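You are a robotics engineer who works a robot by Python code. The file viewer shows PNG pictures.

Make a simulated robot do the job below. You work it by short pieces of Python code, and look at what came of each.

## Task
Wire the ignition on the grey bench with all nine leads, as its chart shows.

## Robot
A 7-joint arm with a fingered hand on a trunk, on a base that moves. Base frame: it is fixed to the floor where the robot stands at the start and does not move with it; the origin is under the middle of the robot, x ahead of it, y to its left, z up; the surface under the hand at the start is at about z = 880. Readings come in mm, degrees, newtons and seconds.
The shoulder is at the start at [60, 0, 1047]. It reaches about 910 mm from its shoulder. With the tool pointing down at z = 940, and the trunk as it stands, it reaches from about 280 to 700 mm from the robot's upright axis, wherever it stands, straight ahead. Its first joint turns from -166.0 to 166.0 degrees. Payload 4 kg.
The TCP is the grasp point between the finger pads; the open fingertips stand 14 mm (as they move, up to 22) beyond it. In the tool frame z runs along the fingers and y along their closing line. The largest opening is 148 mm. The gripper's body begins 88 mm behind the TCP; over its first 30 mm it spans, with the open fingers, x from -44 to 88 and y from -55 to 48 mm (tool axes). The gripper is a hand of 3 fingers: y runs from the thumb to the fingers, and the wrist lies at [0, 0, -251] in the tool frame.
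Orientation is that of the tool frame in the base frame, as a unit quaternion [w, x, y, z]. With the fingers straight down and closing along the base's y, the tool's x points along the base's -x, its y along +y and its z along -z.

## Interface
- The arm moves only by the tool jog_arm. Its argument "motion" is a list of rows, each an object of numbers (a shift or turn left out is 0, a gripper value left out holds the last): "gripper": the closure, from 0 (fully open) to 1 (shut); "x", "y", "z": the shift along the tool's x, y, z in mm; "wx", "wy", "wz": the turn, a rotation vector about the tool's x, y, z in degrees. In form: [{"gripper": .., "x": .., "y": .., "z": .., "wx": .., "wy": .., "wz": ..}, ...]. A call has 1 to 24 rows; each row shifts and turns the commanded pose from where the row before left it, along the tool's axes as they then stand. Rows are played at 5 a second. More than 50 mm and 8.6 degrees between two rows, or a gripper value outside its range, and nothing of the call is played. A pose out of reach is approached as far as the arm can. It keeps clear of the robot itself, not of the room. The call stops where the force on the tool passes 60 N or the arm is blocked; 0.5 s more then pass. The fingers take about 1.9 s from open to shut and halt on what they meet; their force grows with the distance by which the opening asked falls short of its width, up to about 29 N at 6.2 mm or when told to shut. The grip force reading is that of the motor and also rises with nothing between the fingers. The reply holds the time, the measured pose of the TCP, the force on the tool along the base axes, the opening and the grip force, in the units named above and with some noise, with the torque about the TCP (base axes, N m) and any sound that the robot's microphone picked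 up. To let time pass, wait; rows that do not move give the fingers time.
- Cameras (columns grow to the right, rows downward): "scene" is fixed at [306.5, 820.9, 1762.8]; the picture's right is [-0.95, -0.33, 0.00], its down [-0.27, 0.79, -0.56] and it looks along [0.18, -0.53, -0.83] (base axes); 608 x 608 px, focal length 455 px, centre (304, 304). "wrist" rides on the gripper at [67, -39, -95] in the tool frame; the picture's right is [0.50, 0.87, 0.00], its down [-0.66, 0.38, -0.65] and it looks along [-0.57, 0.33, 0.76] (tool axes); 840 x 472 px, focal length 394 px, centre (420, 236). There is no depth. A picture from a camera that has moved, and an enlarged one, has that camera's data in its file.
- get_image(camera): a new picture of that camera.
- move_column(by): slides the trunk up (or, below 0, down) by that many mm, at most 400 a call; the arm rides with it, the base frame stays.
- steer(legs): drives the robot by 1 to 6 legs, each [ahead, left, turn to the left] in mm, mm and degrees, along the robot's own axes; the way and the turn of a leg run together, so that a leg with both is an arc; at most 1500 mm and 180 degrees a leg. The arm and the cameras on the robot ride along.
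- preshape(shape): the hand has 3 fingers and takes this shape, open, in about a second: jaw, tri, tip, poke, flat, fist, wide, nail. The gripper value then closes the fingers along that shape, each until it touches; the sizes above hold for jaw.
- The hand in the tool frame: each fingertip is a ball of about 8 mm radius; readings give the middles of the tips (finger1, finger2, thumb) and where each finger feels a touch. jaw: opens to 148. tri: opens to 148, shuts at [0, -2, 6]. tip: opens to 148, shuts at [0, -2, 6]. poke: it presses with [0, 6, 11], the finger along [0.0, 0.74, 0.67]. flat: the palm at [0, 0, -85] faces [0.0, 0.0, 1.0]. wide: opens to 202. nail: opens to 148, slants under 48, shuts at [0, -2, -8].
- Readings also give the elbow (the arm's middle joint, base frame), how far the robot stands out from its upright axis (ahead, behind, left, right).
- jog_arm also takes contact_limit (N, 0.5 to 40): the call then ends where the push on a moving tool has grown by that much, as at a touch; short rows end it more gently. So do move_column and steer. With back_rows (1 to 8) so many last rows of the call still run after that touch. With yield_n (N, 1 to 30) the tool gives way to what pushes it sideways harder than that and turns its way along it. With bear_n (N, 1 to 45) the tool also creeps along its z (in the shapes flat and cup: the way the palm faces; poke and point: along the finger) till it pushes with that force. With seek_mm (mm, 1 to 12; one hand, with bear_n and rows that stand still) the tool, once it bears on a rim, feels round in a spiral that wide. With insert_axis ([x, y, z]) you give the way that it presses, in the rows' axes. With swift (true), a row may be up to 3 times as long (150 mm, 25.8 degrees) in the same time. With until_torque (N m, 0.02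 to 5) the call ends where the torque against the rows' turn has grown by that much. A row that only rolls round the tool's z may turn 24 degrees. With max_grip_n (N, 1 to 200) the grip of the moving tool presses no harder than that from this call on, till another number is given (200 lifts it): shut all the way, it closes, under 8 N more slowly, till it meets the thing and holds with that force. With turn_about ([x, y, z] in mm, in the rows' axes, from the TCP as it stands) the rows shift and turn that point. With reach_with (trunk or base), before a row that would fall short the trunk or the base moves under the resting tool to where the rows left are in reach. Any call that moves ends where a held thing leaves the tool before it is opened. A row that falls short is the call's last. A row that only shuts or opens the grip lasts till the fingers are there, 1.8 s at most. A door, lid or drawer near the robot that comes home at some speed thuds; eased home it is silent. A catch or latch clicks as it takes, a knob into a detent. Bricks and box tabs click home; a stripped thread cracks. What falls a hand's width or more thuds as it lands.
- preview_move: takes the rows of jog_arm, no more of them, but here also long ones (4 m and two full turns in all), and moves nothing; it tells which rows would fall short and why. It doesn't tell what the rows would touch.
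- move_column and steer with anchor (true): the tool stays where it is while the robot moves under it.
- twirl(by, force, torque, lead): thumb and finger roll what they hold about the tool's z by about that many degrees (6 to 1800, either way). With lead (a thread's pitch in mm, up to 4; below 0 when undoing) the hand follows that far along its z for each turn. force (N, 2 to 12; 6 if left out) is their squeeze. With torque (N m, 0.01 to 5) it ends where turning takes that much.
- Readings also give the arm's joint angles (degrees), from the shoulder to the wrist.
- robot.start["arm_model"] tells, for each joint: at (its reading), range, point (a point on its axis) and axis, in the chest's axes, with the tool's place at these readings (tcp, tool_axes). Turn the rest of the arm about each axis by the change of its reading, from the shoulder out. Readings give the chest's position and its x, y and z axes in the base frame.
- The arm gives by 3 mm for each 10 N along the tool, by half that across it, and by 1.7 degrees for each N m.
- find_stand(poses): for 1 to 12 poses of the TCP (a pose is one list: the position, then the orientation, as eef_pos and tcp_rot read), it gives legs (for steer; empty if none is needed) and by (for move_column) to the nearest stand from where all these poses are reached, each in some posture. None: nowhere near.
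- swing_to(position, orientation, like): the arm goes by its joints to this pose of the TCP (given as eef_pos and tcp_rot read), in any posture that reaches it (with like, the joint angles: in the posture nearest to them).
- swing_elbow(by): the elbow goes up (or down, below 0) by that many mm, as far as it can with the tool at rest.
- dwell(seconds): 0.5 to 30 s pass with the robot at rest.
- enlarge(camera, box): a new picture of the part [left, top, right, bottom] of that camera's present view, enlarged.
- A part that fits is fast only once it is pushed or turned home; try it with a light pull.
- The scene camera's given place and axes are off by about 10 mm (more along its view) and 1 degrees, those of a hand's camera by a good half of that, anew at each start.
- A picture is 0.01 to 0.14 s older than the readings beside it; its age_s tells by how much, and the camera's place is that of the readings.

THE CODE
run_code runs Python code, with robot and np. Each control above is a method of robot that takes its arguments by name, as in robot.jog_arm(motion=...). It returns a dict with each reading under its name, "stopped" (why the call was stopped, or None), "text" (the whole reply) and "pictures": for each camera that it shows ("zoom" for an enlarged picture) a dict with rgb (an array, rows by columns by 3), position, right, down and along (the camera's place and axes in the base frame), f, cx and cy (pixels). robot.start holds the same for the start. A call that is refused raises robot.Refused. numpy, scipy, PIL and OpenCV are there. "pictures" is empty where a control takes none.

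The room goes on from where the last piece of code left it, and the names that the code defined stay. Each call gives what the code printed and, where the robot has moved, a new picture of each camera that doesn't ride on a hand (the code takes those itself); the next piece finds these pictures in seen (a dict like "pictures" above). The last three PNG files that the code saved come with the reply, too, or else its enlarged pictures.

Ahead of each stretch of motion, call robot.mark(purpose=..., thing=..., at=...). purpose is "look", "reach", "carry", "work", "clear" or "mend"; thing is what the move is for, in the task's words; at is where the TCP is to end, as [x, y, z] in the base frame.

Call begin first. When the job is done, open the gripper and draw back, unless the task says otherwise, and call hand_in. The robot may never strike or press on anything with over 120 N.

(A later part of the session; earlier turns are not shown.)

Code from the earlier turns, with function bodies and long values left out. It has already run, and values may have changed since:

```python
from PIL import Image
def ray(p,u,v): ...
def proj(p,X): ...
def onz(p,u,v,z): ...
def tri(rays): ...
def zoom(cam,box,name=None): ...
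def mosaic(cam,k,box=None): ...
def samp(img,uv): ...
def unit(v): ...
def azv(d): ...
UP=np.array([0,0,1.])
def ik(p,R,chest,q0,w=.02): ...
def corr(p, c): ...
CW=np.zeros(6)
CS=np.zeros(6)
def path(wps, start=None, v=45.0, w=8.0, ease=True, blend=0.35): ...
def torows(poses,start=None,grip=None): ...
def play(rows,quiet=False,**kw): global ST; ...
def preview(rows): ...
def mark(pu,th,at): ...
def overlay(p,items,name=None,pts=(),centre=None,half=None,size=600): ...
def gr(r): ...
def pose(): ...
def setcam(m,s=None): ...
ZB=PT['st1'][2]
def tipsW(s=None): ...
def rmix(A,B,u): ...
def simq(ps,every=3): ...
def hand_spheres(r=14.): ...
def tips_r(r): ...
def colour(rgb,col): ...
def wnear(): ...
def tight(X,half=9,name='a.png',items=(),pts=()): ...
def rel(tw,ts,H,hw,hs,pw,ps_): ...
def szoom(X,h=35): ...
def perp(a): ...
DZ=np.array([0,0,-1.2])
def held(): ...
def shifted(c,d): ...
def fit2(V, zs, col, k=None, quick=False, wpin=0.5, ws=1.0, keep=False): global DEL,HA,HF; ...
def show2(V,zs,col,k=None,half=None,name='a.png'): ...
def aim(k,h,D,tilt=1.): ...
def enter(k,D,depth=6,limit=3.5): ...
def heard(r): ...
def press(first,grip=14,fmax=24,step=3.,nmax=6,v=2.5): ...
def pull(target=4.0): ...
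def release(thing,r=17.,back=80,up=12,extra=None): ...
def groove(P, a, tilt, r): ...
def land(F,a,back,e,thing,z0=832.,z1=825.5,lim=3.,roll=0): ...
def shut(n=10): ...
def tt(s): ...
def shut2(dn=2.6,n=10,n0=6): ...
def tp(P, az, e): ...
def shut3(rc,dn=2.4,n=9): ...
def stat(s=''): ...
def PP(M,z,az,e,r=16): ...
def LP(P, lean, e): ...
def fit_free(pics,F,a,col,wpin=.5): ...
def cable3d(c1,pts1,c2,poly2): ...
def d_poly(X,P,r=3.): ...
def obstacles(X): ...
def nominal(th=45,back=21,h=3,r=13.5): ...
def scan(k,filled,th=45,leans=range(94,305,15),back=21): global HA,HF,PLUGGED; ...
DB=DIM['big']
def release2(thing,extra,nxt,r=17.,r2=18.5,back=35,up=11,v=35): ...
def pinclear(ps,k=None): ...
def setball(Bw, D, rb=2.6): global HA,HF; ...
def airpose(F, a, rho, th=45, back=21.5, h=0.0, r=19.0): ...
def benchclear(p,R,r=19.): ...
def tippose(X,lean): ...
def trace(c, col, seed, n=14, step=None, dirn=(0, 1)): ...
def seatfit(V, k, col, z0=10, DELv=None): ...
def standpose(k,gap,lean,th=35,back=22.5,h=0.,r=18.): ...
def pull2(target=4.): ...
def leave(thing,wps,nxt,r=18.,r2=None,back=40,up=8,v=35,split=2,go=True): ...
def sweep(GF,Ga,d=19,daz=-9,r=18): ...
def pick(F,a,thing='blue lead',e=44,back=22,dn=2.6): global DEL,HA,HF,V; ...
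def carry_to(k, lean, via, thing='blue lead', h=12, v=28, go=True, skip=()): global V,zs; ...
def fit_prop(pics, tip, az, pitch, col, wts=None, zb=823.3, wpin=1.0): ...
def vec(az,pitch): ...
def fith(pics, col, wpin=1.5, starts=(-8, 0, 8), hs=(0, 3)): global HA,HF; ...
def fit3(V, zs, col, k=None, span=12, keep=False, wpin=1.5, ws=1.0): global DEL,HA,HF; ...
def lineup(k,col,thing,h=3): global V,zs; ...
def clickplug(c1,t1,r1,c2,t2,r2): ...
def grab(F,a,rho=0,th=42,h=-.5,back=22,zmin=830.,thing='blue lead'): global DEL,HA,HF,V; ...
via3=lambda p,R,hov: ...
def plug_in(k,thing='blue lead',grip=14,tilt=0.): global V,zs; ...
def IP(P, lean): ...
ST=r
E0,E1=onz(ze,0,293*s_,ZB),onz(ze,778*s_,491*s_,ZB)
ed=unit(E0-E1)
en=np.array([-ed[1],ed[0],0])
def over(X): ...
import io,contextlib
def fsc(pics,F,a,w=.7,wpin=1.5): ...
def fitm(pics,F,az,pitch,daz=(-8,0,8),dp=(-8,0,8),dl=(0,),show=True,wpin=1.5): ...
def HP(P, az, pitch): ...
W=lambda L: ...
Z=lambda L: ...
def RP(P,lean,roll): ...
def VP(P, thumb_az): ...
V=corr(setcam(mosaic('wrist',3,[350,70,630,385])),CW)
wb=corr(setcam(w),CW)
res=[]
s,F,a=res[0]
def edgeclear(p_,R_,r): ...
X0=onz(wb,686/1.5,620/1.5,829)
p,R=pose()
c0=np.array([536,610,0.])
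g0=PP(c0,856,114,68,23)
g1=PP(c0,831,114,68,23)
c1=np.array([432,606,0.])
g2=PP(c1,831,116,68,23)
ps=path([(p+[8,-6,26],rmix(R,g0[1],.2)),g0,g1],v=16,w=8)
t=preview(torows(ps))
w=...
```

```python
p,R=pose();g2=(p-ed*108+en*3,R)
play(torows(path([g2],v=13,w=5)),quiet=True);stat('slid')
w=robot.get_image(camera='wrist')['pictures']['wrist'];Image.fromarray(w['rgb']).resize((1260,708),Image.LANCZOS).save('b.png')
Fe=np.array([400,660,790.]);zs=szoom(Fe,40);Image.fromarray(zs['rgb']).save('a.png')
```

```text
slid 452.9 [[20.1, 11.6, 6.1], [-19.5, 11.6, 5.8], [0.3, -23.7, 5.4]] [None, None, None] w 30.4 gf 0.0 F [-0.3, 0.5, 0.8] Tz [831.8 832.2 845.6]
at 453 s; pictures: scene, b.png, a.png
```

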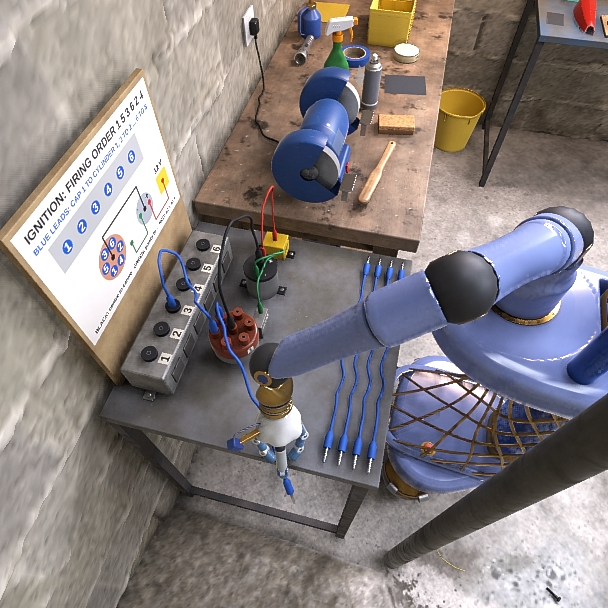

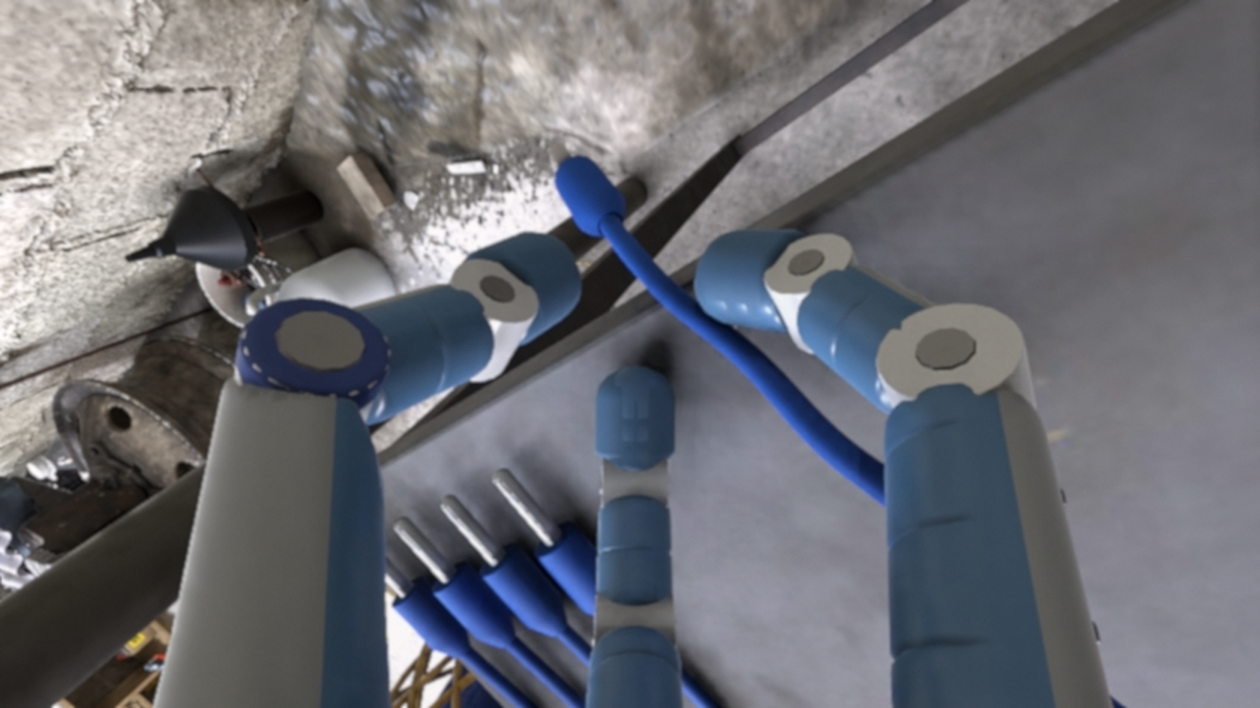

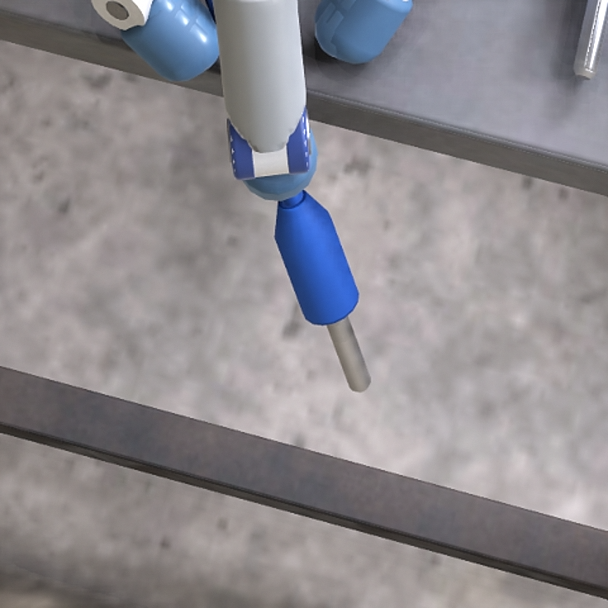

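```python
V=wnear();wb=corr(setcam(w),CW);zq=shifted(zs,-DZ)
re_,e=tri([ray(wb,609/1.5,222/1.5),ray(zq,291,200)]);tip,e2=tri([ray(wb,558/1.5,150/1.5),ray(zq,361,386)]);print(re_,tip,e,e2,np.linalg.norm(tip-re_))
a0=unit(tip-re_);F,a=fitm([V,zq],re_+a0*36,np.degrees(np.arctan2(a0[1],a0[0])),np.degrees(np.arcsin(a0[2])),daz=(-4,4),dp=(-5,5));print(over(F))
for rho in(-30,-15,0,15,30):
    for th in(38,44):
        g=airpose(F,a,rho,th=th,h=-3.8,back=22,r=19.5);q,e=ik(*g,np.array(ST['chest position']),np.array(ST['joint angles']));print(rho,th,edgeclear(*g,19.5),q.round(),round(e,1))
```

```text
[411.3 637.3 797.4] [382.7 666.3 745.5] [0.14406862069609516, 0.14406862069605209] [0.5198079083900177, 0.519807908389904] 65.93307689540092
face [395.5 653.1 770. ] az 132.8 pitch -50.5 tip [382.5 667.1 746.9] [2.14, 2.14, 2.14, 2.14]
40.039620858448885
-30 38 (-12.0, 'f2-tip') [-67.  62. -21.  89.  60.  21.  28.] 0.0
-30 44 (-12.0, 'f2-tip') [-73.  63. -25.  90.  57.  17.  36.] 0.0
-15 38 (-12.0, 'f2-tip') [-75.  70. -36.  78.  56.  40.  54.] 0.0
-15 44 (-12.0, 'f2-tip') [-80.  72. -40.  77.  53.  39.  61.] 0.0
0 38 (-11.8, 'f2-tip') [-73.  77. -41.  63.  51.  57.  75.] 0.0
0 44 (-10.6, 'f2-tip') [-76.  79. -45.  61.  48.  58.  80.] 0.0
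15 38 (-8.8, 'f2-mid') [-66.  84. -43.  43.  50.  74.  94.] 0.0
15 44 (-5.9, 'f2-mid') [-67.  88. -46.  36.  47.  78. 100.] 0.0
30 38 (-0.0, 'f2-tip') [-55.  96. -44.  13.  51.  91. 116.] 11.4
30 44 (1.6, 'f2-tip') [-57.  96. -45.  13.  48.  93. 117.] 22.1
at 453 s; pictures: a.png
```

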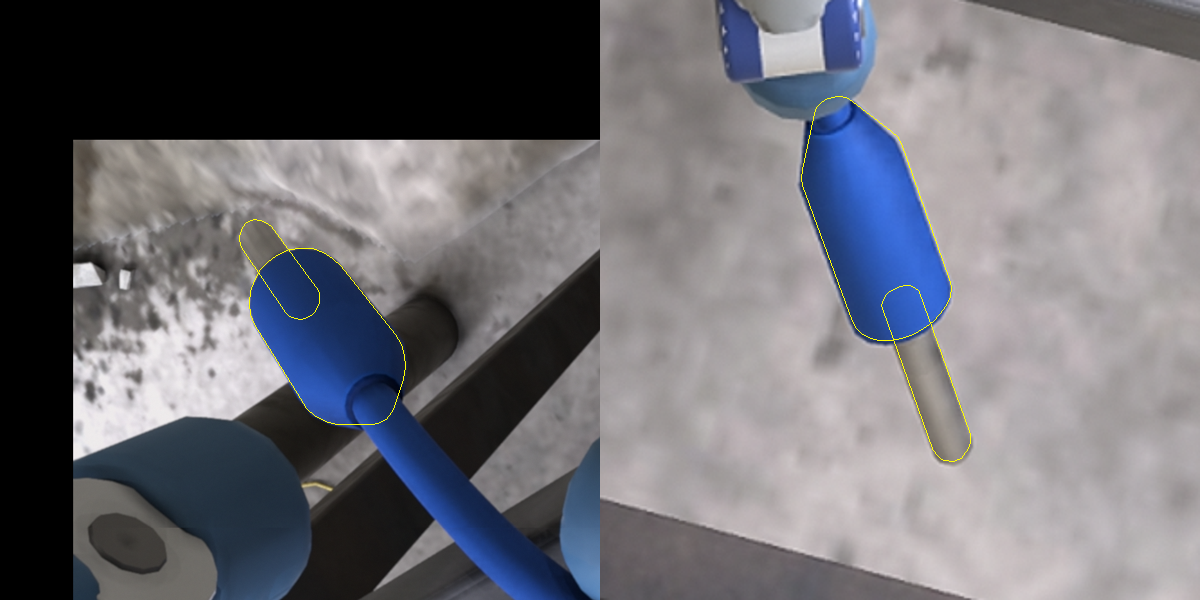

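```python
def edgeclear(p_,R_,r):
    C,rad,N=hand_spheres(r);X=p_+C@R_.T;o=(X-E1)@en;u=np.maximum(X[:,2]-ZB,806-X[:,2]);d=np.hypot(np.maximum(o,0),np.maximum(u,0))+np.minimum(np.maximum(o,u),0)-rad-np.where(np.char.endswith(N,'tip'),1.5,0);i=d.argmin();return round(float(d[i]),1),str(N[i])
ch=np.array(ST['chest position']);q0=np.array(ST['joint angles'])
for nm,F_,a_ in(('now',F,a),('slid',np.array([381,636,803])+vec(136,-38)*22,vec(136,-38)),('now pushed',F+en*12+[-8,0,4],vec(125,-44))):
    print(nm)
    for rho in(10,20,30,40):
        out=[]
        for th in(32,38,44):
            g=airpose(F_,a_,rho,th=th,h=-3.3,back=22,r=18.5);q,e=ik(*g,ch,q0);out.append((th,edgeclear(*g,18.5),int(q[3]),int(q[6]),round(float(e))))
        print(' ',rho,out)
```

```text
now
  10 [(32, (-12.1, 'f2-mid'), 54, 82, 0), (38, (-10.6, 'f2-mid'), 50, 87, 0), (44, (-8.8, 'f2-mid'), 46, 92, 0)]
  20 [(32, (-8.0, 'f2-mid'), 41, 95, 0), (38, (-5.2, 'f2-mid'), 32, 101, 0), (44, (-2.1, 'f2-mid'), 13, 110, 1)]
  30 [(32, (-1.8, 'f2-mid'), 13, 113, 1), (38, (1.1, 'f2-mid'), 12, 115, 11), (44, (2.7, 'f2-tip'), 12, 117, 22)]
  40 [(32, (3.8, 'f2-mid'), 12, 121, 17), (38, (5.6, 'f2-tip'), 12, 122, 29), (44, (7.3, 'f2-tip'), 12, 123, 42)]
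slid
  10 [(32, (-15.2, 'f2-tip'), 64, 67, 0), (38, (-13.9, 'f2-tip'), 62, 72, 0), (44, (-12.7, 'f2-tip'), 60, 77, 0)]
  20 [(32, (-11.0, 'f2-tip'), 53, 80, 0), (38, (-9.8, 'f2-tip'), 49, 85, 0), (44, (-8.7, 'f2-tip'), 45, 89, 0)]
  30 [(32, (-6.8, 'f2-tip'), 39, 94, 0), (38, (-5.2, 'f2-tip'), 30, 99, 0), (44, (-3.7, 'f2-tip'), 13, 108, 2)]
  40 [(32, (-1.7, 'f2-tip'), 13, 113, 3), (38, (-0.1, 'f2-tip'), 12, 114, 13), (44, (1.5, 'f2-tip'), 12, 115, 23)]
now pushed
  10 [(32, (-4.4, 'f2-mid'), 59, 83, 0), (38, (-1.7, 'f2-mid'), 54, 89, 0), (44, (1.3, 'f2-mid'), 49, 95, 0)]
  20 [(32, (0.8, 'f2-mid'), 47, 95, 0), (38, (4.1, 'f2-mid'), 39, 101, 0), (44, (7.4, 'f2-mid'), 27, 109, 0)]
  30 [(32, (6.9, 'f2-mid'), 32, 109, 0), (38, (10.3, 'f2-mid'), 12, 119, 4), (44, (13.5, 'f2-tip'), 12, 121, 16)]
  40 [(32, (5.0, 'f1-mid'), 12, 125, 7), (38, (9.6, 'f1-mid'), 12, 126, 21), (44, (14.5, 'f1-mid'), 12, 127, 35)]
at 453 s; pictures: none, as the robot has not moved
```

```python
p,R=pose();at=vec(120,-47);Pt=F-a*22+azv(50)*14+UP*2
for rho in(8,14,20):
    g=airpose(Pt+at*22,at,rho,th=39,h=-3.3,back=22,r=20);q,e=ik(*g,ch,q0);print(rho,edgeclear(*g,20),q.round(),round(e),g[0],(g[1][:,0]).round(2))
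g=airpose(Pt+at*22,at,16,th=39,h=-3.3,back=22,r=20)
g1=airpose(Pt+at*22,at,16,th=39,h=4,back=36,r=20)
ps=path([(p+[-4,22,3],rmix(R,g[1],.45)),(g1[0]+[-3,2,8],rmix(R,g[1],.92)),g],v=8,w=5);print([edgeclear(*x,20)[0] for x in ps]);simq(ps,2)
cab=np.array([[440,603,828],[430,616,823],[419,629,811],re_,F-a*26,F])
for p_,R_ in ps: T=p_+np.array(tips_r(20))@R_.T;print(T.round().tolist(),d_poly(T,cab).round())
t=preview(torows(ps))
```

```text
8 (1.5, 'f2-mid') [-67.  82. -42.  49.  53.  67.  96.] 0 [411.4 660.3 793.4] [ 0.9  0.4 -0.1]
14 (4.9, 'f2-mid') [-63.  85. -42.  39.  53.  74. 104.] 0 [412.2 660.6 793.3] [ 0.9  0.3 -0.2]
20 (8.6, 'f2-mid') [-58.  91. -42.  24.  53.  83. 114.] 0 [413.  660.9 793.1] [ 0.9  0.2 -0.2]
[5.5, 8.1, 9.9, 10.4, 9.6, 8.8, 8.4, 8.7, 8.5, 8.2, 6.6, 6.1]
[422.8 617.6 842.4] [-61.  64. -32.  78.  64.  55.  68.] 0.0 elbow [ 218.1  439.6 1268.3] wrist [ 462.   539.6 1077.7] cam [484.4 648.7 943.8]
[420.  632.8 843.7] [-64.  68. -37.  69.  59.  61.  81.] 0.0 elbow [ 209.2  453.6 1246.1] wrist [ 461.7  581.7 1085.9] cam [484.  674.  939.9]
[417.4 644.2 834.9] [-65.  73. -39.  60.  56.  66.  90.] 0.0 elbow [ 209.8  461.  1219.8] wrist [ 461.4  612.7 1080. ] cam [483.3 692.2 926.5]
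[414.8 654.3 822.9] [-64.  78. -40.  50.  53.  71.  99.] 0.0 elbow [ 215.9  463.4 1189.4] wrist [ 461.1  640.3 1069.2] cam [482.4 707.9 910. ]
[413.1 660.1 809.1] [-63.  83. -41.  41.  52.  75. 105.] 0.0 elbow [ 224.9  460.7 1161.2] wrist [ 461.1  658.  1055.5] cam [481.8 717.4 893. ]
[412.6 660.6 795.6] [-62.  86. -41.  36.  52.  76. 107.] 0.0 elbow [ 230.2  457.6 1144.4] wrist [ 461.2  662.6 1041.9] cam [481.7 719.1 878.3]
[412.5 660.7 793.2] [-62.  87. -41.  35.  52.  77. 107.] 0.0 elbow [ 231.3  456.9 1141.3] wrist [ 461.2  663.5 1039.4] cam [481.6 719.4 875.7]
[[441.0, 618.0, 833.0], [410.0, 604.0, 834.0], [414.0, 637.0, 844.0]] [10. 23. 29.]
[[440.0, 625.0, 834.0], [408.0, 611.0, 836.0], [413.0, 645.0, 844.0]] [14. 23. 33.]
[[438.0, 632.0, 834.0], [406.0, 618.0, 837.0], [412.0, 652.0, 843.0]] [18. 24. 37.]
[[437.0, 637.0, 831.0], [405.0, 625.0, 835.0], [411.0, 658.0, 839.0]] [20. 23. 38.]
[[436.0, 642.0, 825.0], [404.0, 630.0, 829.0], [410.0, 663.0, 833.0]] [21. 21. 39.]
[[434.0, 646.0, 819.0], [402.0, 635.0, 824.0], [409.0, 668.0, 826.0]] [21. 19. 39.]
[[433.0, 651.0, 813.0], [401.0, 639.0, 819.0], [407.0, 673.0, 819.0]] [23. 18. 39.]
[[432.0, 655.0, 807.0], [400.0, 644.0, 813.0], [406.0, 678.0, 812.0]] [24. 17. 40.]
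[[431.0, 656.0, 799.0], [399.0, 645.0, 806.0], [406.0, 679.0, 805.0]] [24. 14. 37.]
[[431.0, 656.0, 792.0], [399.0, 646.0, 798.0], [406.0, 679.0, 796.0]] [25.  9. 34.]
[[431.0, 656.0, 786.0], [398.0, 646.0, 792.0], [405.0, 680.0, 791.0]] [26.  6. 31.]
[[430.0, 656.0, 784.0], [398.0, 646.0, 790.0], [405.0, 680.0, 788.0]] [26.  5. 30.]
preview: every row is in reach
fingertips at the last pose, as now bent (base frame): [[434.0, 654.0, 782.0], [396.0, 643.0, 790.0], [405.0, 681.0, 788.0]]
at 453 s; pictures: scene
```

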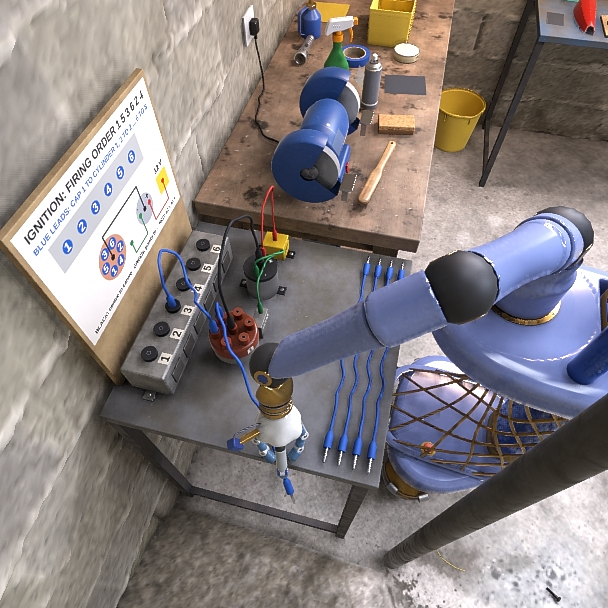

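```python
for dz in(-100,-140):
    print(dz)
    for rho in(26,30,34,38):
        out=[]
        for th in(32,36,40):
            g=airpose(F,a,rho,th=th,h=-3.,back=21.5,r=18.);q,e=ik(*g,ch+[0,0,dz],q0);W_=g[0]-251*g[1][:,2];out.append((th,edgeclear(*g,18.),int(q[3]),int(q[5]),int(q[6]),round(float(np.linalg.norm(W_-ch-[60,0,dz])))))
        print(' ',rho,out)
print(robot.start['arm_model'])
```

```text
-100
  26 [(32, (-4.3, 'f2-mid'), 38, 88, 102, 647), (36, (-2.1, 'f2-mid'), 31, 92, 106, 655), (40, (0.0, 'f2-mid'), 19, 97, 111, 663)]
  30 [(32, (-1.7, 'f2-mid'), 31, 92, 108, 655), (36, (0.5, 'f2-mid'), 16, 99, 115, 664), (40, (2.2, 'f2-tip'), 12, 101, 117, 673)]
  34 [(32, (0.9, 'f2-mid'), 19, 98, 116, 663), (36, (2.8, 'f2-mid'), 12, 101, 119, 673), (40, (4.0, 'f2-tip'), 12, 102, 120, 682)]
  38 [(32, (3.3, 'f2-mid'), 12, 101, 122, 671), (36, (4.7, 'f2-tip'), 12, 102, 122, 681), (40, (5.8, 'f2-tip'), 12, 103, 122, 691)]
-140
  26 [(32, (-4.3, 'f2-mid'), 38, 91, 103, 647), (36, (-2.1, 'f2-mid'), 31, 95, 106, 655), (40, (0.0, 'f2-mid'), 18, 101, 112, 663)]
  30 [(32, (-1.7, 'f2-mid'), 31, 95, 109, 655), (36, (0.5, 'f2-mid'), 16, 102, 115, 664), (40, (2.2, 'f2-tip'), 12, 104, 117, 673)]
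  34 [(32, (0.9, 'f2-mid'), 20, 101, 116, 663), (36, (2.8, 'f2-mid'), 12, 104, 120, 672), (40, (4.0, 'f2-tip'), 12, 105, 120, 682)]
  38 [(32, (3.3, 'f2-mid'), 12, 104, 123, 670), (36, (4.7, 'f2-tip'), 12, 105, 123, 681), (40, (5.8, 'f2-tip'), 12, 106, 123, 691)]
{'at': [-10.95, -11.83, -19.58, 108.87, -3.97, 82.3, -97.7], 'range': [[-164.0, 164.0], [-84.0, 118.0], [-147.0, 147.0], [2.0, 147.0], [-164.0, 164.0], [-115.0, 115.0], [-172.0, 172.0]], 'point': [[60.0, 0.0, -161.7], [60.0, -0.1, 0.2], [39.7, -4.0, 99.0], [27.7, -18.8, 336.7], [133.8, -35.7, 358.9], [349.8, -64.9, 329.5], [349.8, -64.9, 259.5]], 'axis': [[0.0, 0.0001, -1.0], [-0.19, 0.9818, 0.0001], [-0.2012, -0.039, 0.9788], [0.143, 0.9873, 0.0687], [0.982, -0.1329, -0.1339], [0.1341, 0.991, 0.0001], [0.0, 0.0, -1.0]], 'slides': [False, False, False, False, False, False, False], 'tcp': [349.8, -64.9, 78.8], 'tool_axes': [[-1.0, 0.0, 0.0], [0.0, 1.0, 0.0], [0.0, 0.0, -1.0]]}
at 453 s; pictures: none, as the robot has not moved
```

```python
V2=corr(setcam(mosaic('wrist',4,[380,120,590,356])),CW);Cc=colour(V2['rgb'],'blue');Image.fromarray(V2['rgb']).save('a.png');print(Cc.shape,Cc.min(),Cc.max())
def cabw(V2,Cc,u,d):
    d=unit(np.array(d,float));n=np.array([-d[1],d[0]]);s=np.arange(-110,110.,.5);v=samp(Cc,np.array(u)+s[:,None]*n);return s,v,n
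pts=[(628,250),(655,280),(740,350),(790,410),(830,452),(870,480)]
for i,(x,y) in enumerate(pts):
    o,d=ray(wb,x/1.5,y/1.5);u=proj(V2,o+d*100);j0,j1=max(i-1,0),min(i+1,len(pts)-1);dd=np.array(pts[j1])-pts[j0]
    rgb=V2['rgb'].astype(np.float32);Bm=((rgb[...,2]-rgb[...,1])/(rgb[...,2]+10)>.5).astype(np.float32)
    s,v,n=cabw(V2,Bm,u,dd);on=v>.5;c=np.argmin(np.abs(s)+1000*~on);lo=hi=c
    while lo>0 and on[lo-1]: lo-=1
    while hi<len(s)-1 and on[hi+1]: hi+=1
    uc=u+n*(s[lo]+s[hi])/2;r1,r2=ray(V2,*(u+n*s[lo]))[1],ray(V2,*(u+n*s[hi]))[1];ang=np.arccos(r1@r2);o,d=ray(V2,*uc);X=o+d*6.0/ang
    print((x,y),round(s[hi]-s[lo]),round(6/ang),X,round(over(X)))
```

```text
(944, 840) 0.0 1.0
code265:11: RuntimeWarning: invalid value encountered in arccos
  uc=u+n*(s[lo]+s[hi])/2;r1,r2=ray(V2,*(u+n*s[lo]))[1],ray(V2,*(u+n*s[hi]))[1];ang=np.arccos(r1@r2);o,d=ray(V2,*uc);X=o+d*6.0/ang
Traceback (most recent call last):
  File "code265", line 12, in <module>
    print((x,y),round(s[hi]-s[lo]),round(6/ang),X,round(over(X)))
                                   ~~~~~^^^^^^^
ValueError: cannot convert float NaN to integer
at 453 s; pictures: a.png
```

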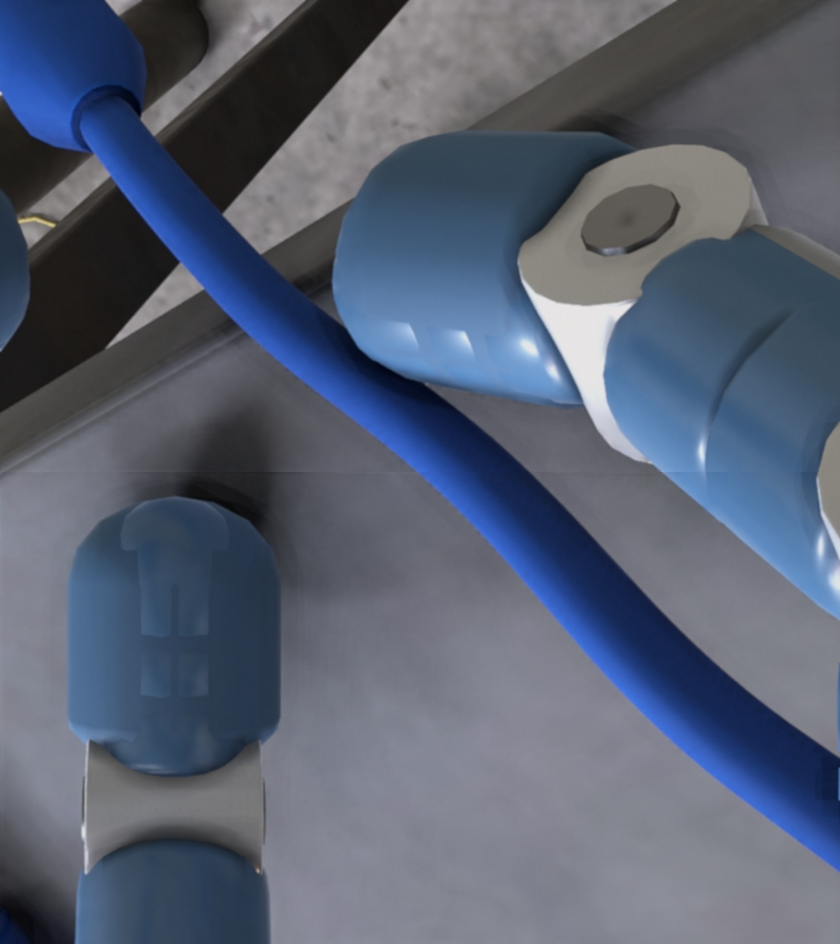

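```python
for (u,v),wd in(((110,130),57),((255,297),66),((400,415),72),((530,530),80),((700,703),88)):
    o,d=ray(V2,u,v);X=o+d*(V2['f']*6.0/wd)/(d@V2['along']);print(X,round(over(X)))
print(re_,tipsW())
zc=corr(zoom('scene',[200,320,310,430]),CS);Image.fromarray(zc['rgb']).save('a.png')
```

```text
[411.9 635.4 799.8] 21
[427.5 617.7 823.1] 2
[438.7 605.7 834.4] -10
[448.4 597.7 846.8] -19
[457.1 586.5 858. ] -31
[411.3 637.3 797.4] [[445.3 614.2 831.8]
 [409.2 597.9 832.2]
 [413.9 635.8 845.6]]
at 453 s; pictures: a.png
```

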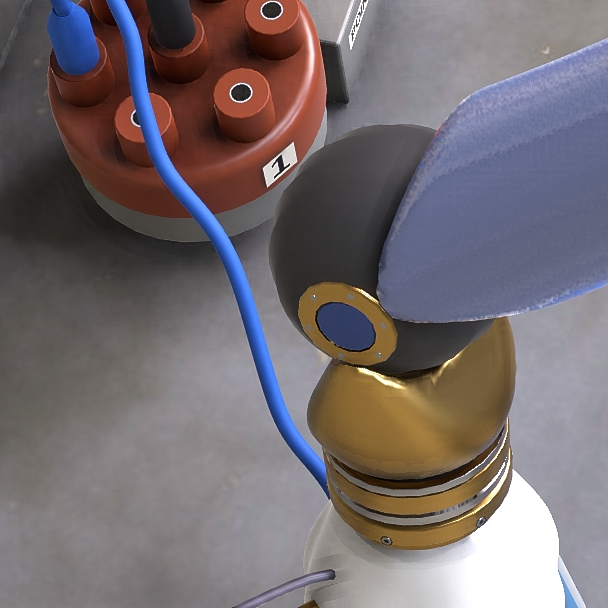

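```python
p,R=pose();Mp=tipsW()[:2].mean(0);g=(p+np.array([437.5,607.5,832.5])-Mp,R)
mark('mend','blue lead',g[0]+[30,-75,78])
play(torows(path([g],v=4,w=5),grip=lambda u:gr(20-6*u))+[dict(gripper=gr(6.5)),dict(),dict()],quiet=True,max_grip_n=9);stat('shut')
V=wnear();Image.fromarray(V['rgb']).save('a.png')
```

```text
shut 456.6 [[7.9, 3.1, 8.2], [-7.7, 2.5, 8.3], [0.2, -3.9, 7.1]] [None, None, None] w 0.0 gf 9.1 F [-0.1, -0.4, -0.5] Tz [832.7 832.9 836.3]
at 457 s; pictures: scene, a.png
```

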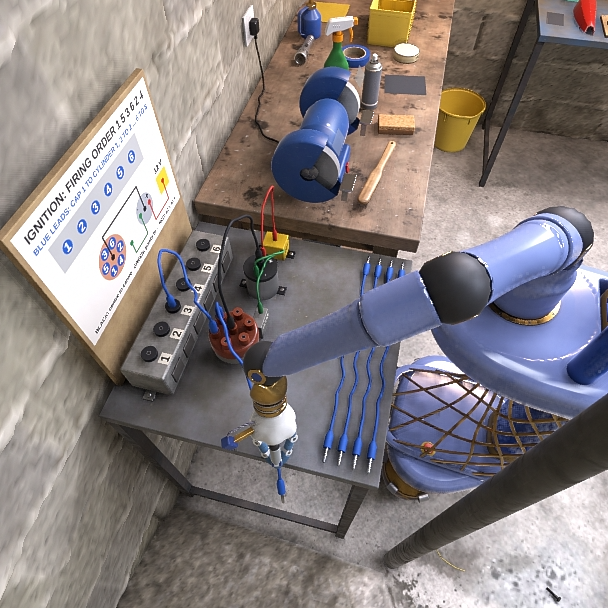

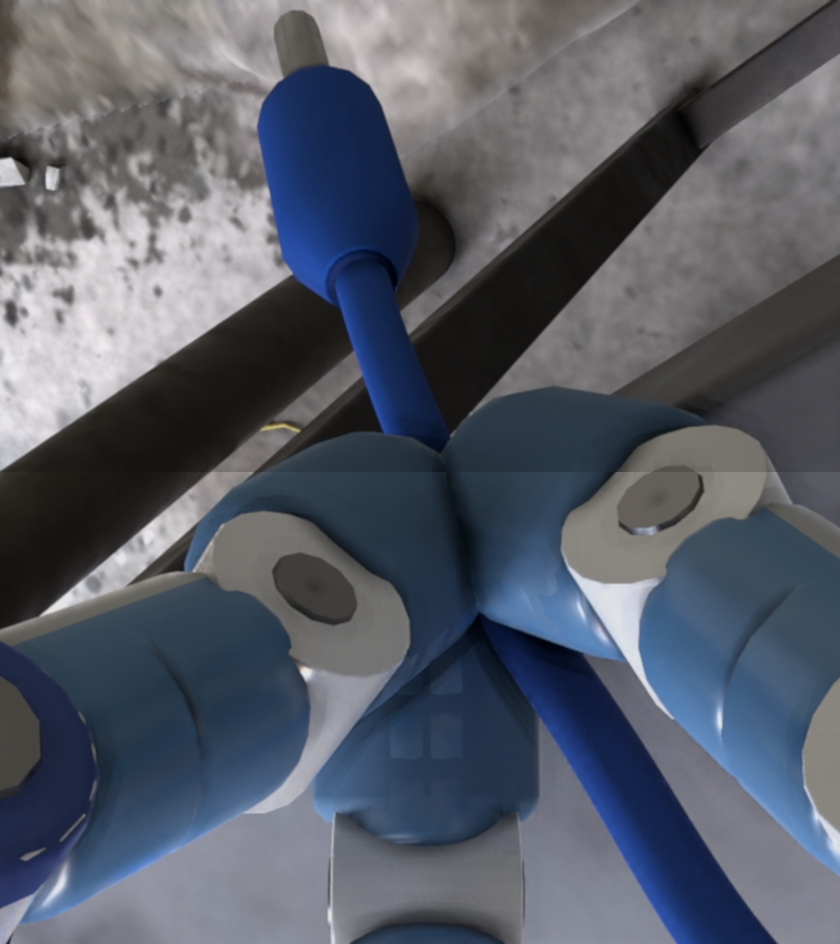

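```python
zs=szoom(np.array([412,655,785.]),34);F1,a1=fitm([V,shifted(zs,-DZ)],[412,660,778],116,-42,daz=(-6,6),dp=(-6,6),show=False);print(over(F1))
play([dict(gripper=gr(20))]+[dict()]*4,quiet=True);stat('open')
V=wnear();zs=szoom(np.array([412,655,785.]),34);F,a=fitm([V,shifted(zs,-DZ)],F1-[3,2,4],120,-47,daz=(-7,7),dp=(-6,6));print(over(F),over(F-a*22))
for rho in(0,10,20):
    out=[]
    for th in(34,38,44):
        g=airpose(F,a,rho,th=th,h=-3.3,back=22,r=18.5);q,e=ik(*g,ch,q0);out.append((th,edgeclear(*g,18.5),int(q[3]),int(q[6]),round(float(e))))
    print(' ',rho,out)
```

```text
face [413.1 657.4 762.6] az 116.7 pitch -57.3 tip [405.9 671.9 737.4] [2.23, 1.32, 0.94, 0.89]
43.003854677435164
open 458.7 [[17.8, 10.3, 6.1], [-18.2, 9.8, 6.3], [0.2, -20.1, 6.0]] [None, None, None] w 24.1 gf 0.1 F [0.4, 0.5, -0.6] Tz [831.9 832.  843.3]  
face [408.1 653.  757.6] az 114.5 pitch -13.6 tip [396.  679.6 750.6] [0.87, 0.78, 0.7, 0.63]
39.01095450949709 18.959211226274533
  0 [(34, (-14.6, 'f1-prox'), 74, 42, 0), (38, (-16.5, 'f1-prox'), 74, 46, 0), (44, (-15.1, 'f1-prox'), 74, 52, 0)]
  10 [(34, (-15.7, 'f2-prox'), 65, 58, 0), (38, (-16.5, 'f1-prox'), 65, 61, 0), (44, (-15.4, 'f1-prox'), 63, 67, 0)]
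  20 [(34, (-16.8, 'f2-prox'), 55, 73, 0), (38, (-16.5, 'f1-prox'), 53, 76, 0), (44, (-15.1, 'f1-prox'), 49, 82, 0)]
at 459 s; pictures: scene, a.png
```

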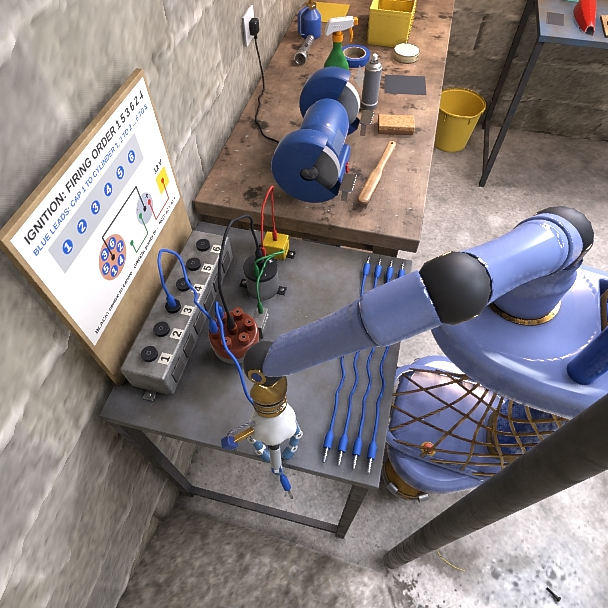

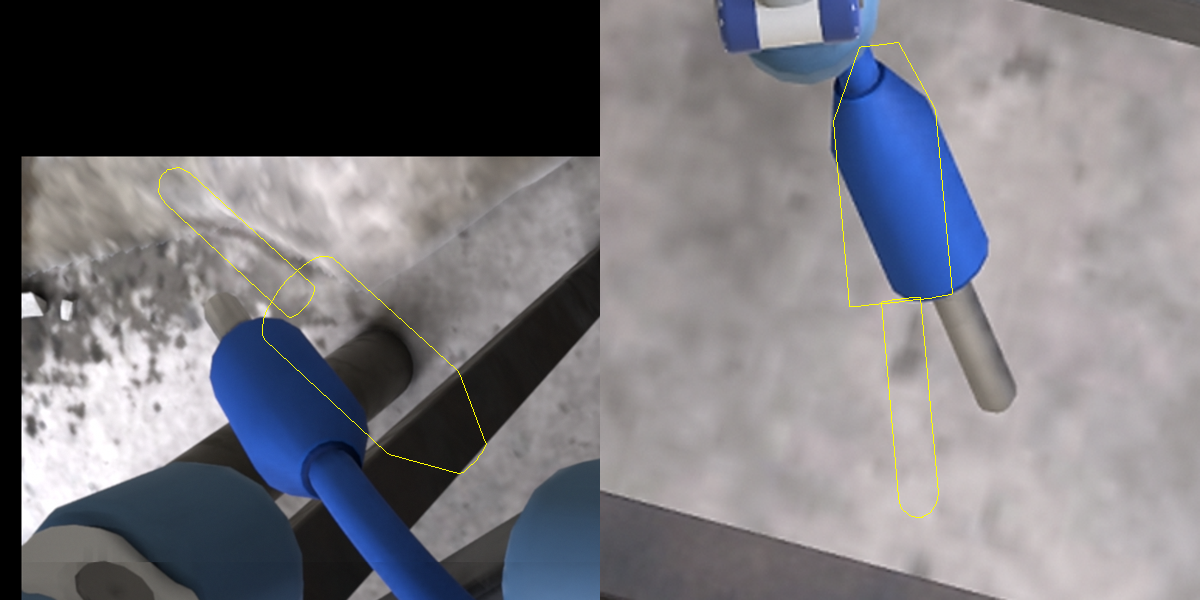

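```python
V2=corr(setcam(mosaic('wrist',4,[380,120,590,356])),CW)
C_=np.array([[427.5,617.7,823.1],[438.7,605.7,834.4],[448.4,597.7,846.8],[457.1,586.5,858.]])
overlay(V2,[],'a.png',pts=list(C_))
F,a=fitm([V,shifted(zs,-DZ)],[401,650,763],135,-55,daz=(-7,7),dp=(-6,6),show=False);print(over(F))
```

```text
face [403.5 647.9 770.8] az 137.4 pitch -53.1 tip [390.3 660.1 746.8] [2.09, 2.09, 2.09, 2.05]
34.262949656242334
at 459 s; pictures: a.png
```

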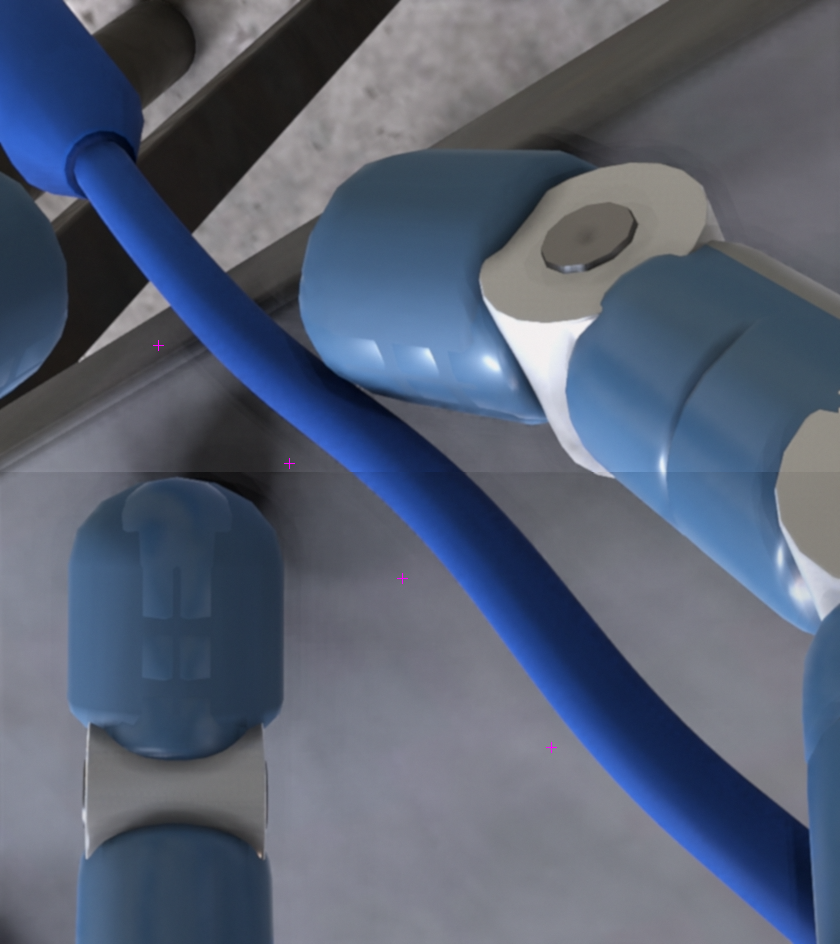

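```python
p,R=pose();C2=[]
for (u,v),wd in(((110,180),57),((225,320),66),((380,455),74),((510,590),82),((660,755),90)):
    o,d=ray(V2,u,v);X=o+d*(V2['f']*6.0/wd)/(d@V2['along']);C2.append(X);print(X,round(over(X)),(R.T@(X-p)).round(1))
X=C2[3]*.8+C2[2]*.2;Rn=tp([0,0,0],126,72)[1];g=(X-Rn@np.array([2,-1.5,6]),Rn);print(g[0],edgeclear(*g,20),[(Rn.T@(c-g[0])).round() for c in C2])
```

```text
[421.  631.1 801.9] 16 [-5.  -5.2 44.7]
[435.6 617.4 824.6] 1 [ 2.6  3.6 16.7]
[448.7 605.1 839.2] -12 [ 9.4 13.6 -3. ]
[457.8 596.1 851.5] -21 [ 14.   20.1 -18.9]
[465.6 586.4 862.1] -32 [ 17.1  27.3 -33.2]
[456.3 594.1 854.3] (18.0, 'f1-tip') [array([ -7., -32.,  66.]), array([ -3., -20.,  38.]), array([ 0., -8., 18.]), array([2., 0., 3.]), array([  3.,   9., -11.])]
at 459 s; pictures: none, as the robot has not moved
```

```python
play(torows(path([g],v=9,w=5),grip=lambda u:gr(20-3*u))+[dict(gripper=gr(7.5)),dict(),dict()],quiet=True,max_grip_n=9);stat('shut')
V=wnear();Image.fromarray(V['rgb']).save('a.png')
```

```text
shut 461.6 [[9.1, 5.5, 6.8], [-6.2, 3.1, 7.2], [0.6, -7.8, 8.1]] [None, None, None] w 0.3 gf 9.1 F [1.1, 0.2, -0.3] Tz [845.8 846.2 848.8]
at 462 s; pictures: scene, a.png
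```

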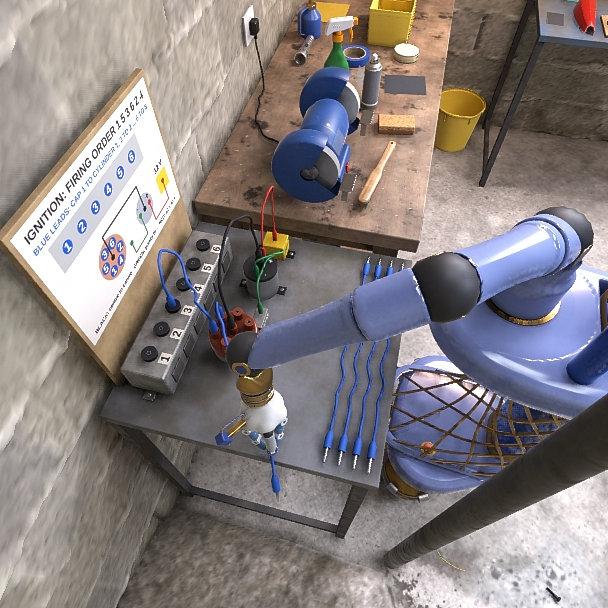

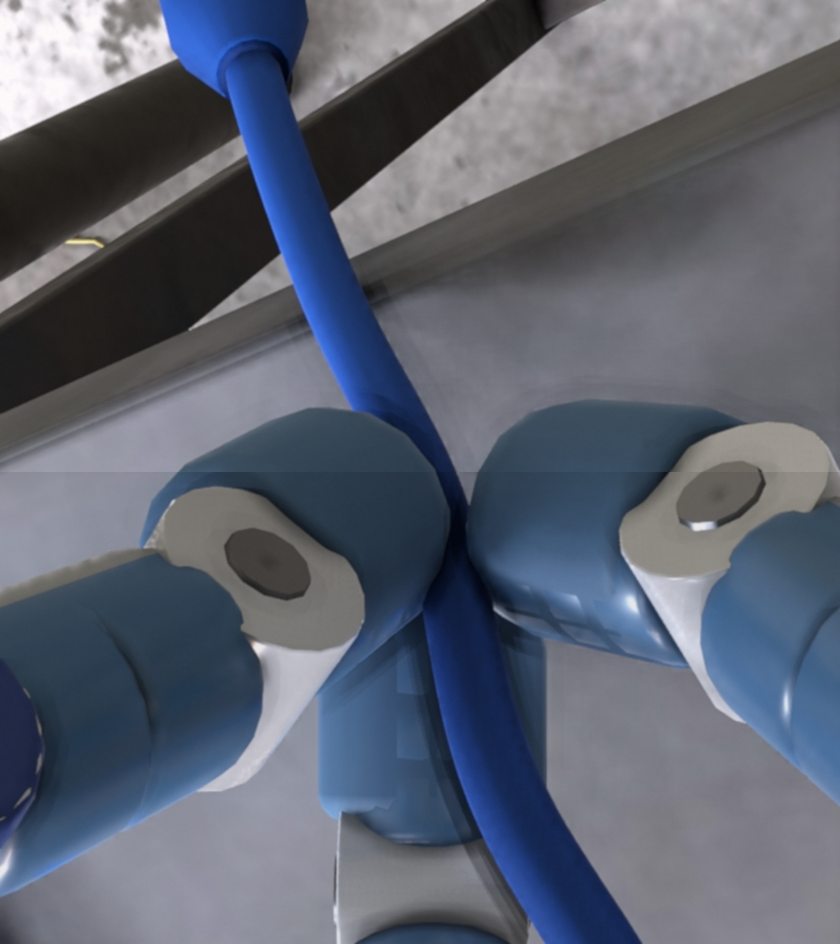

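```python
p,R=pose();Rn=tp([0,0,0],124,72)[1]
wps=[(p+[-3,2,70],R),(np.array([458,580,966.]),Rn),(np.array([464,528,958.]),Rn),(np.array([466,520,928.]),Rn)]
ps=path(wps,v=20,w=5);simq(ps,4);mark('mend','blue lead',wps[-1][0]);play(torows(ps),quiet=True);stat('stood')
w=robot.get_image(camera='wrist')['pictures']['wrist'];Image.fromarray(w['rgb']).resize((1260,708),Image.LANCZOS).save('b.png')
z=zoom('scene',[160,270,370,480]);Image.fromarray(z['rgb']).resize((1000,1000),Image.LANCZOS).save('c.png')
```

```text
[455.9 595.1 863.5] [-58.  65. -35.  71.  59.  63.  61.] 0.0 elbow [ 237.3  429.4 1262.6] wrist [ 501.4  530.6 1101.8] cam [506.2 639.7 966.1]
[454.9 591.1 938.3] [-59.  57. -38.  73.  55.  68.  64.] 0.0 elbow [ 220.9  418.3 1304.8] wrist [ 499.7  526.7 1176.7] cam [ 505.5  635.5 1040.8]
[463.2 535.1 958.7] [-58.  52. -40.  81.  54.  68.  58.] 0.0 elbow [ 220.2  397.8 1333.6] wrist [ 506.6  470.7 1197.5] cam [ 514.4  578.9 1061.2]
[466. 520. 928.] [-56.  54. -39.  84.  55.  65.  54.] 0.0 elbow [ 230.   398.4 1323.3] wrist [ 509.4  455.7 1166.7] cam [ 517.2  563.9 1030.4]
stood 464.5 [[9.1, 5.5, 6.8], [-6.2, 3.1, 7.2], [-0.6, -8.8, 6.8]] [None, None, None] w 0.3 gf 9.2 F [0.2, -1.3, 2.5] Tz [920.5 920.9 925. ]
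at 464 s; pictures: scene, b.png, c.png
```

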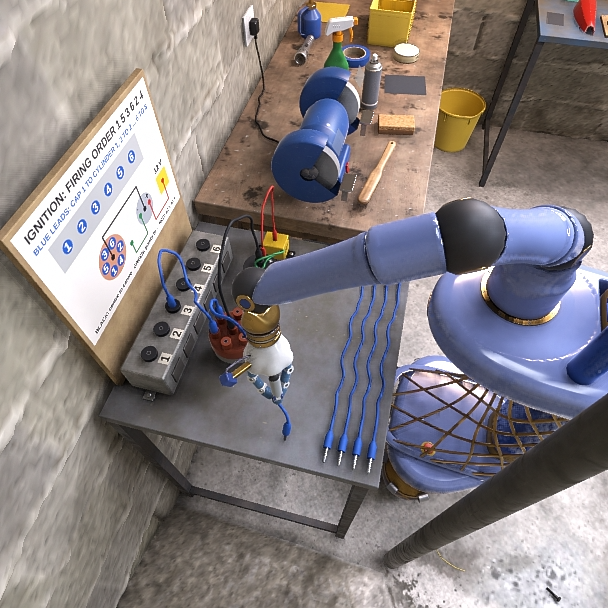

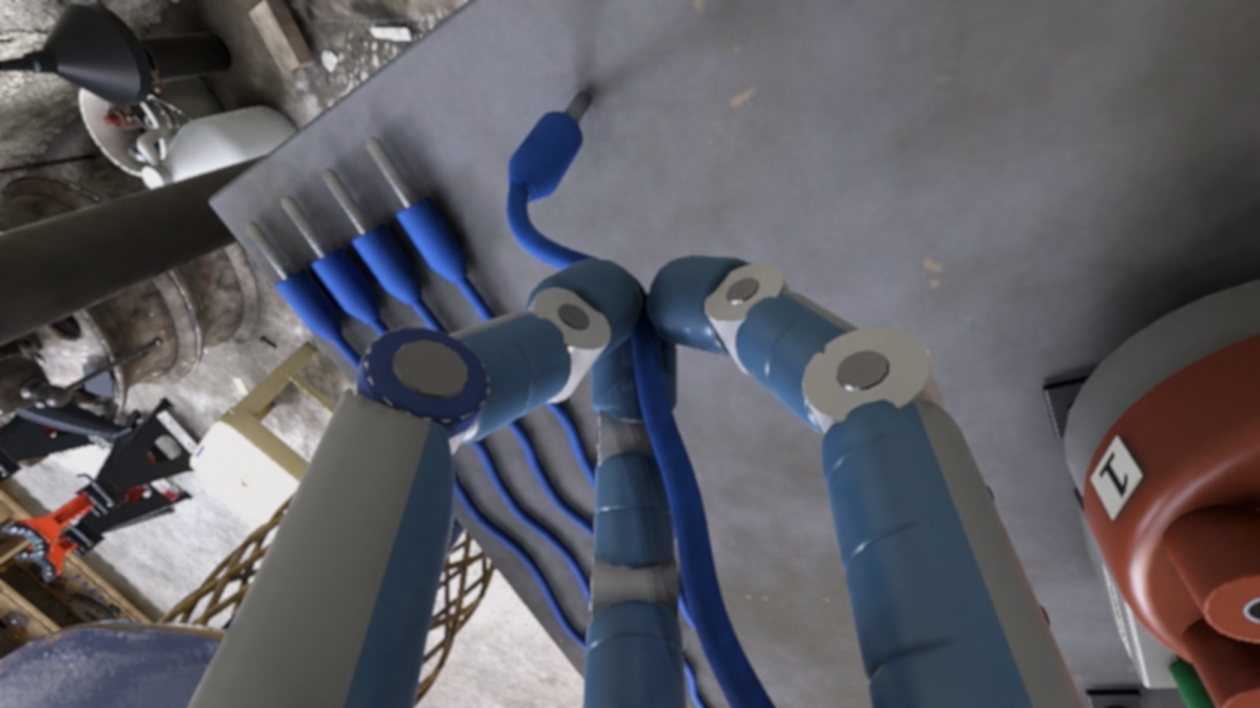

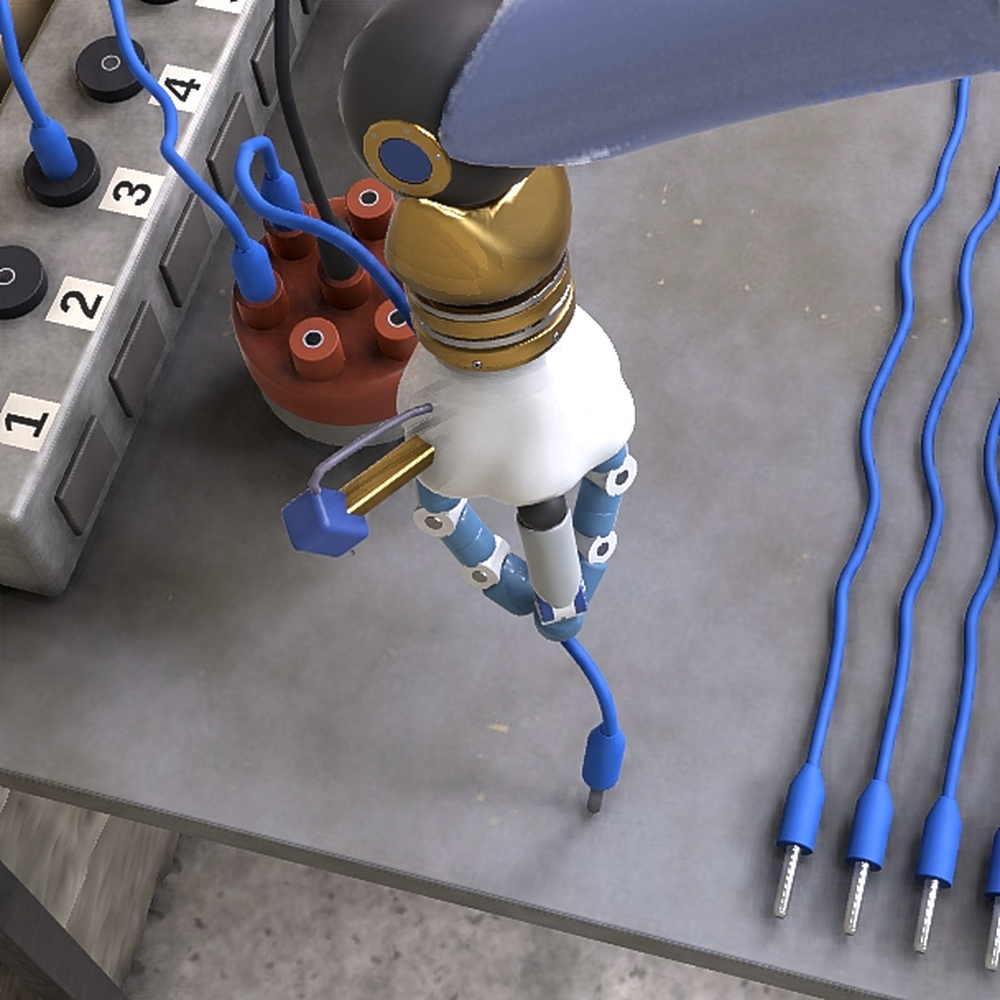

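```python
p,R=pose();g=(p+azv(304)*24+[0,0,-3],R)
play(torows(path([g],v=8,w=5)),quiet=True);stat('eased')
play([dict(gripper=gr(20))]+[dict()]*4,quiet=True);stat('open')
w=robot.get_image(camera='wrist')['pictures']['wrist'];Image.fromarray(w['rgb']).resize((1260,708),Image.LANCZOS).save('b.png')
z=zoom('scene',[160,270,370,480]);Image.fromarray(z['rgb']).resize((1000,1000),Image.LANCZOS).save('c.png')
```

```text
eased 465.7 [[9.1, 5.5, 6.8], [-6.2, 3.1, 7.2], [-0.6, -8.8, 6.8]] [None, None, None] w 0.3 gf 8.7 F [0.3, -0.9, 0.0] Tz [918.1 918.4 922.5]  
open 467.5 [[17.0, 9.7, 5.8], [-17.7, 9.8, 5.9], [0.7, -19.9, 6.0]] [None, None, None] w 24.4 gf 0.1 F [0.1, -0.1, -0.2] Tz [917.7 917.6 926.6]
at 468 s; pictures: scene, b.png, c.png
```

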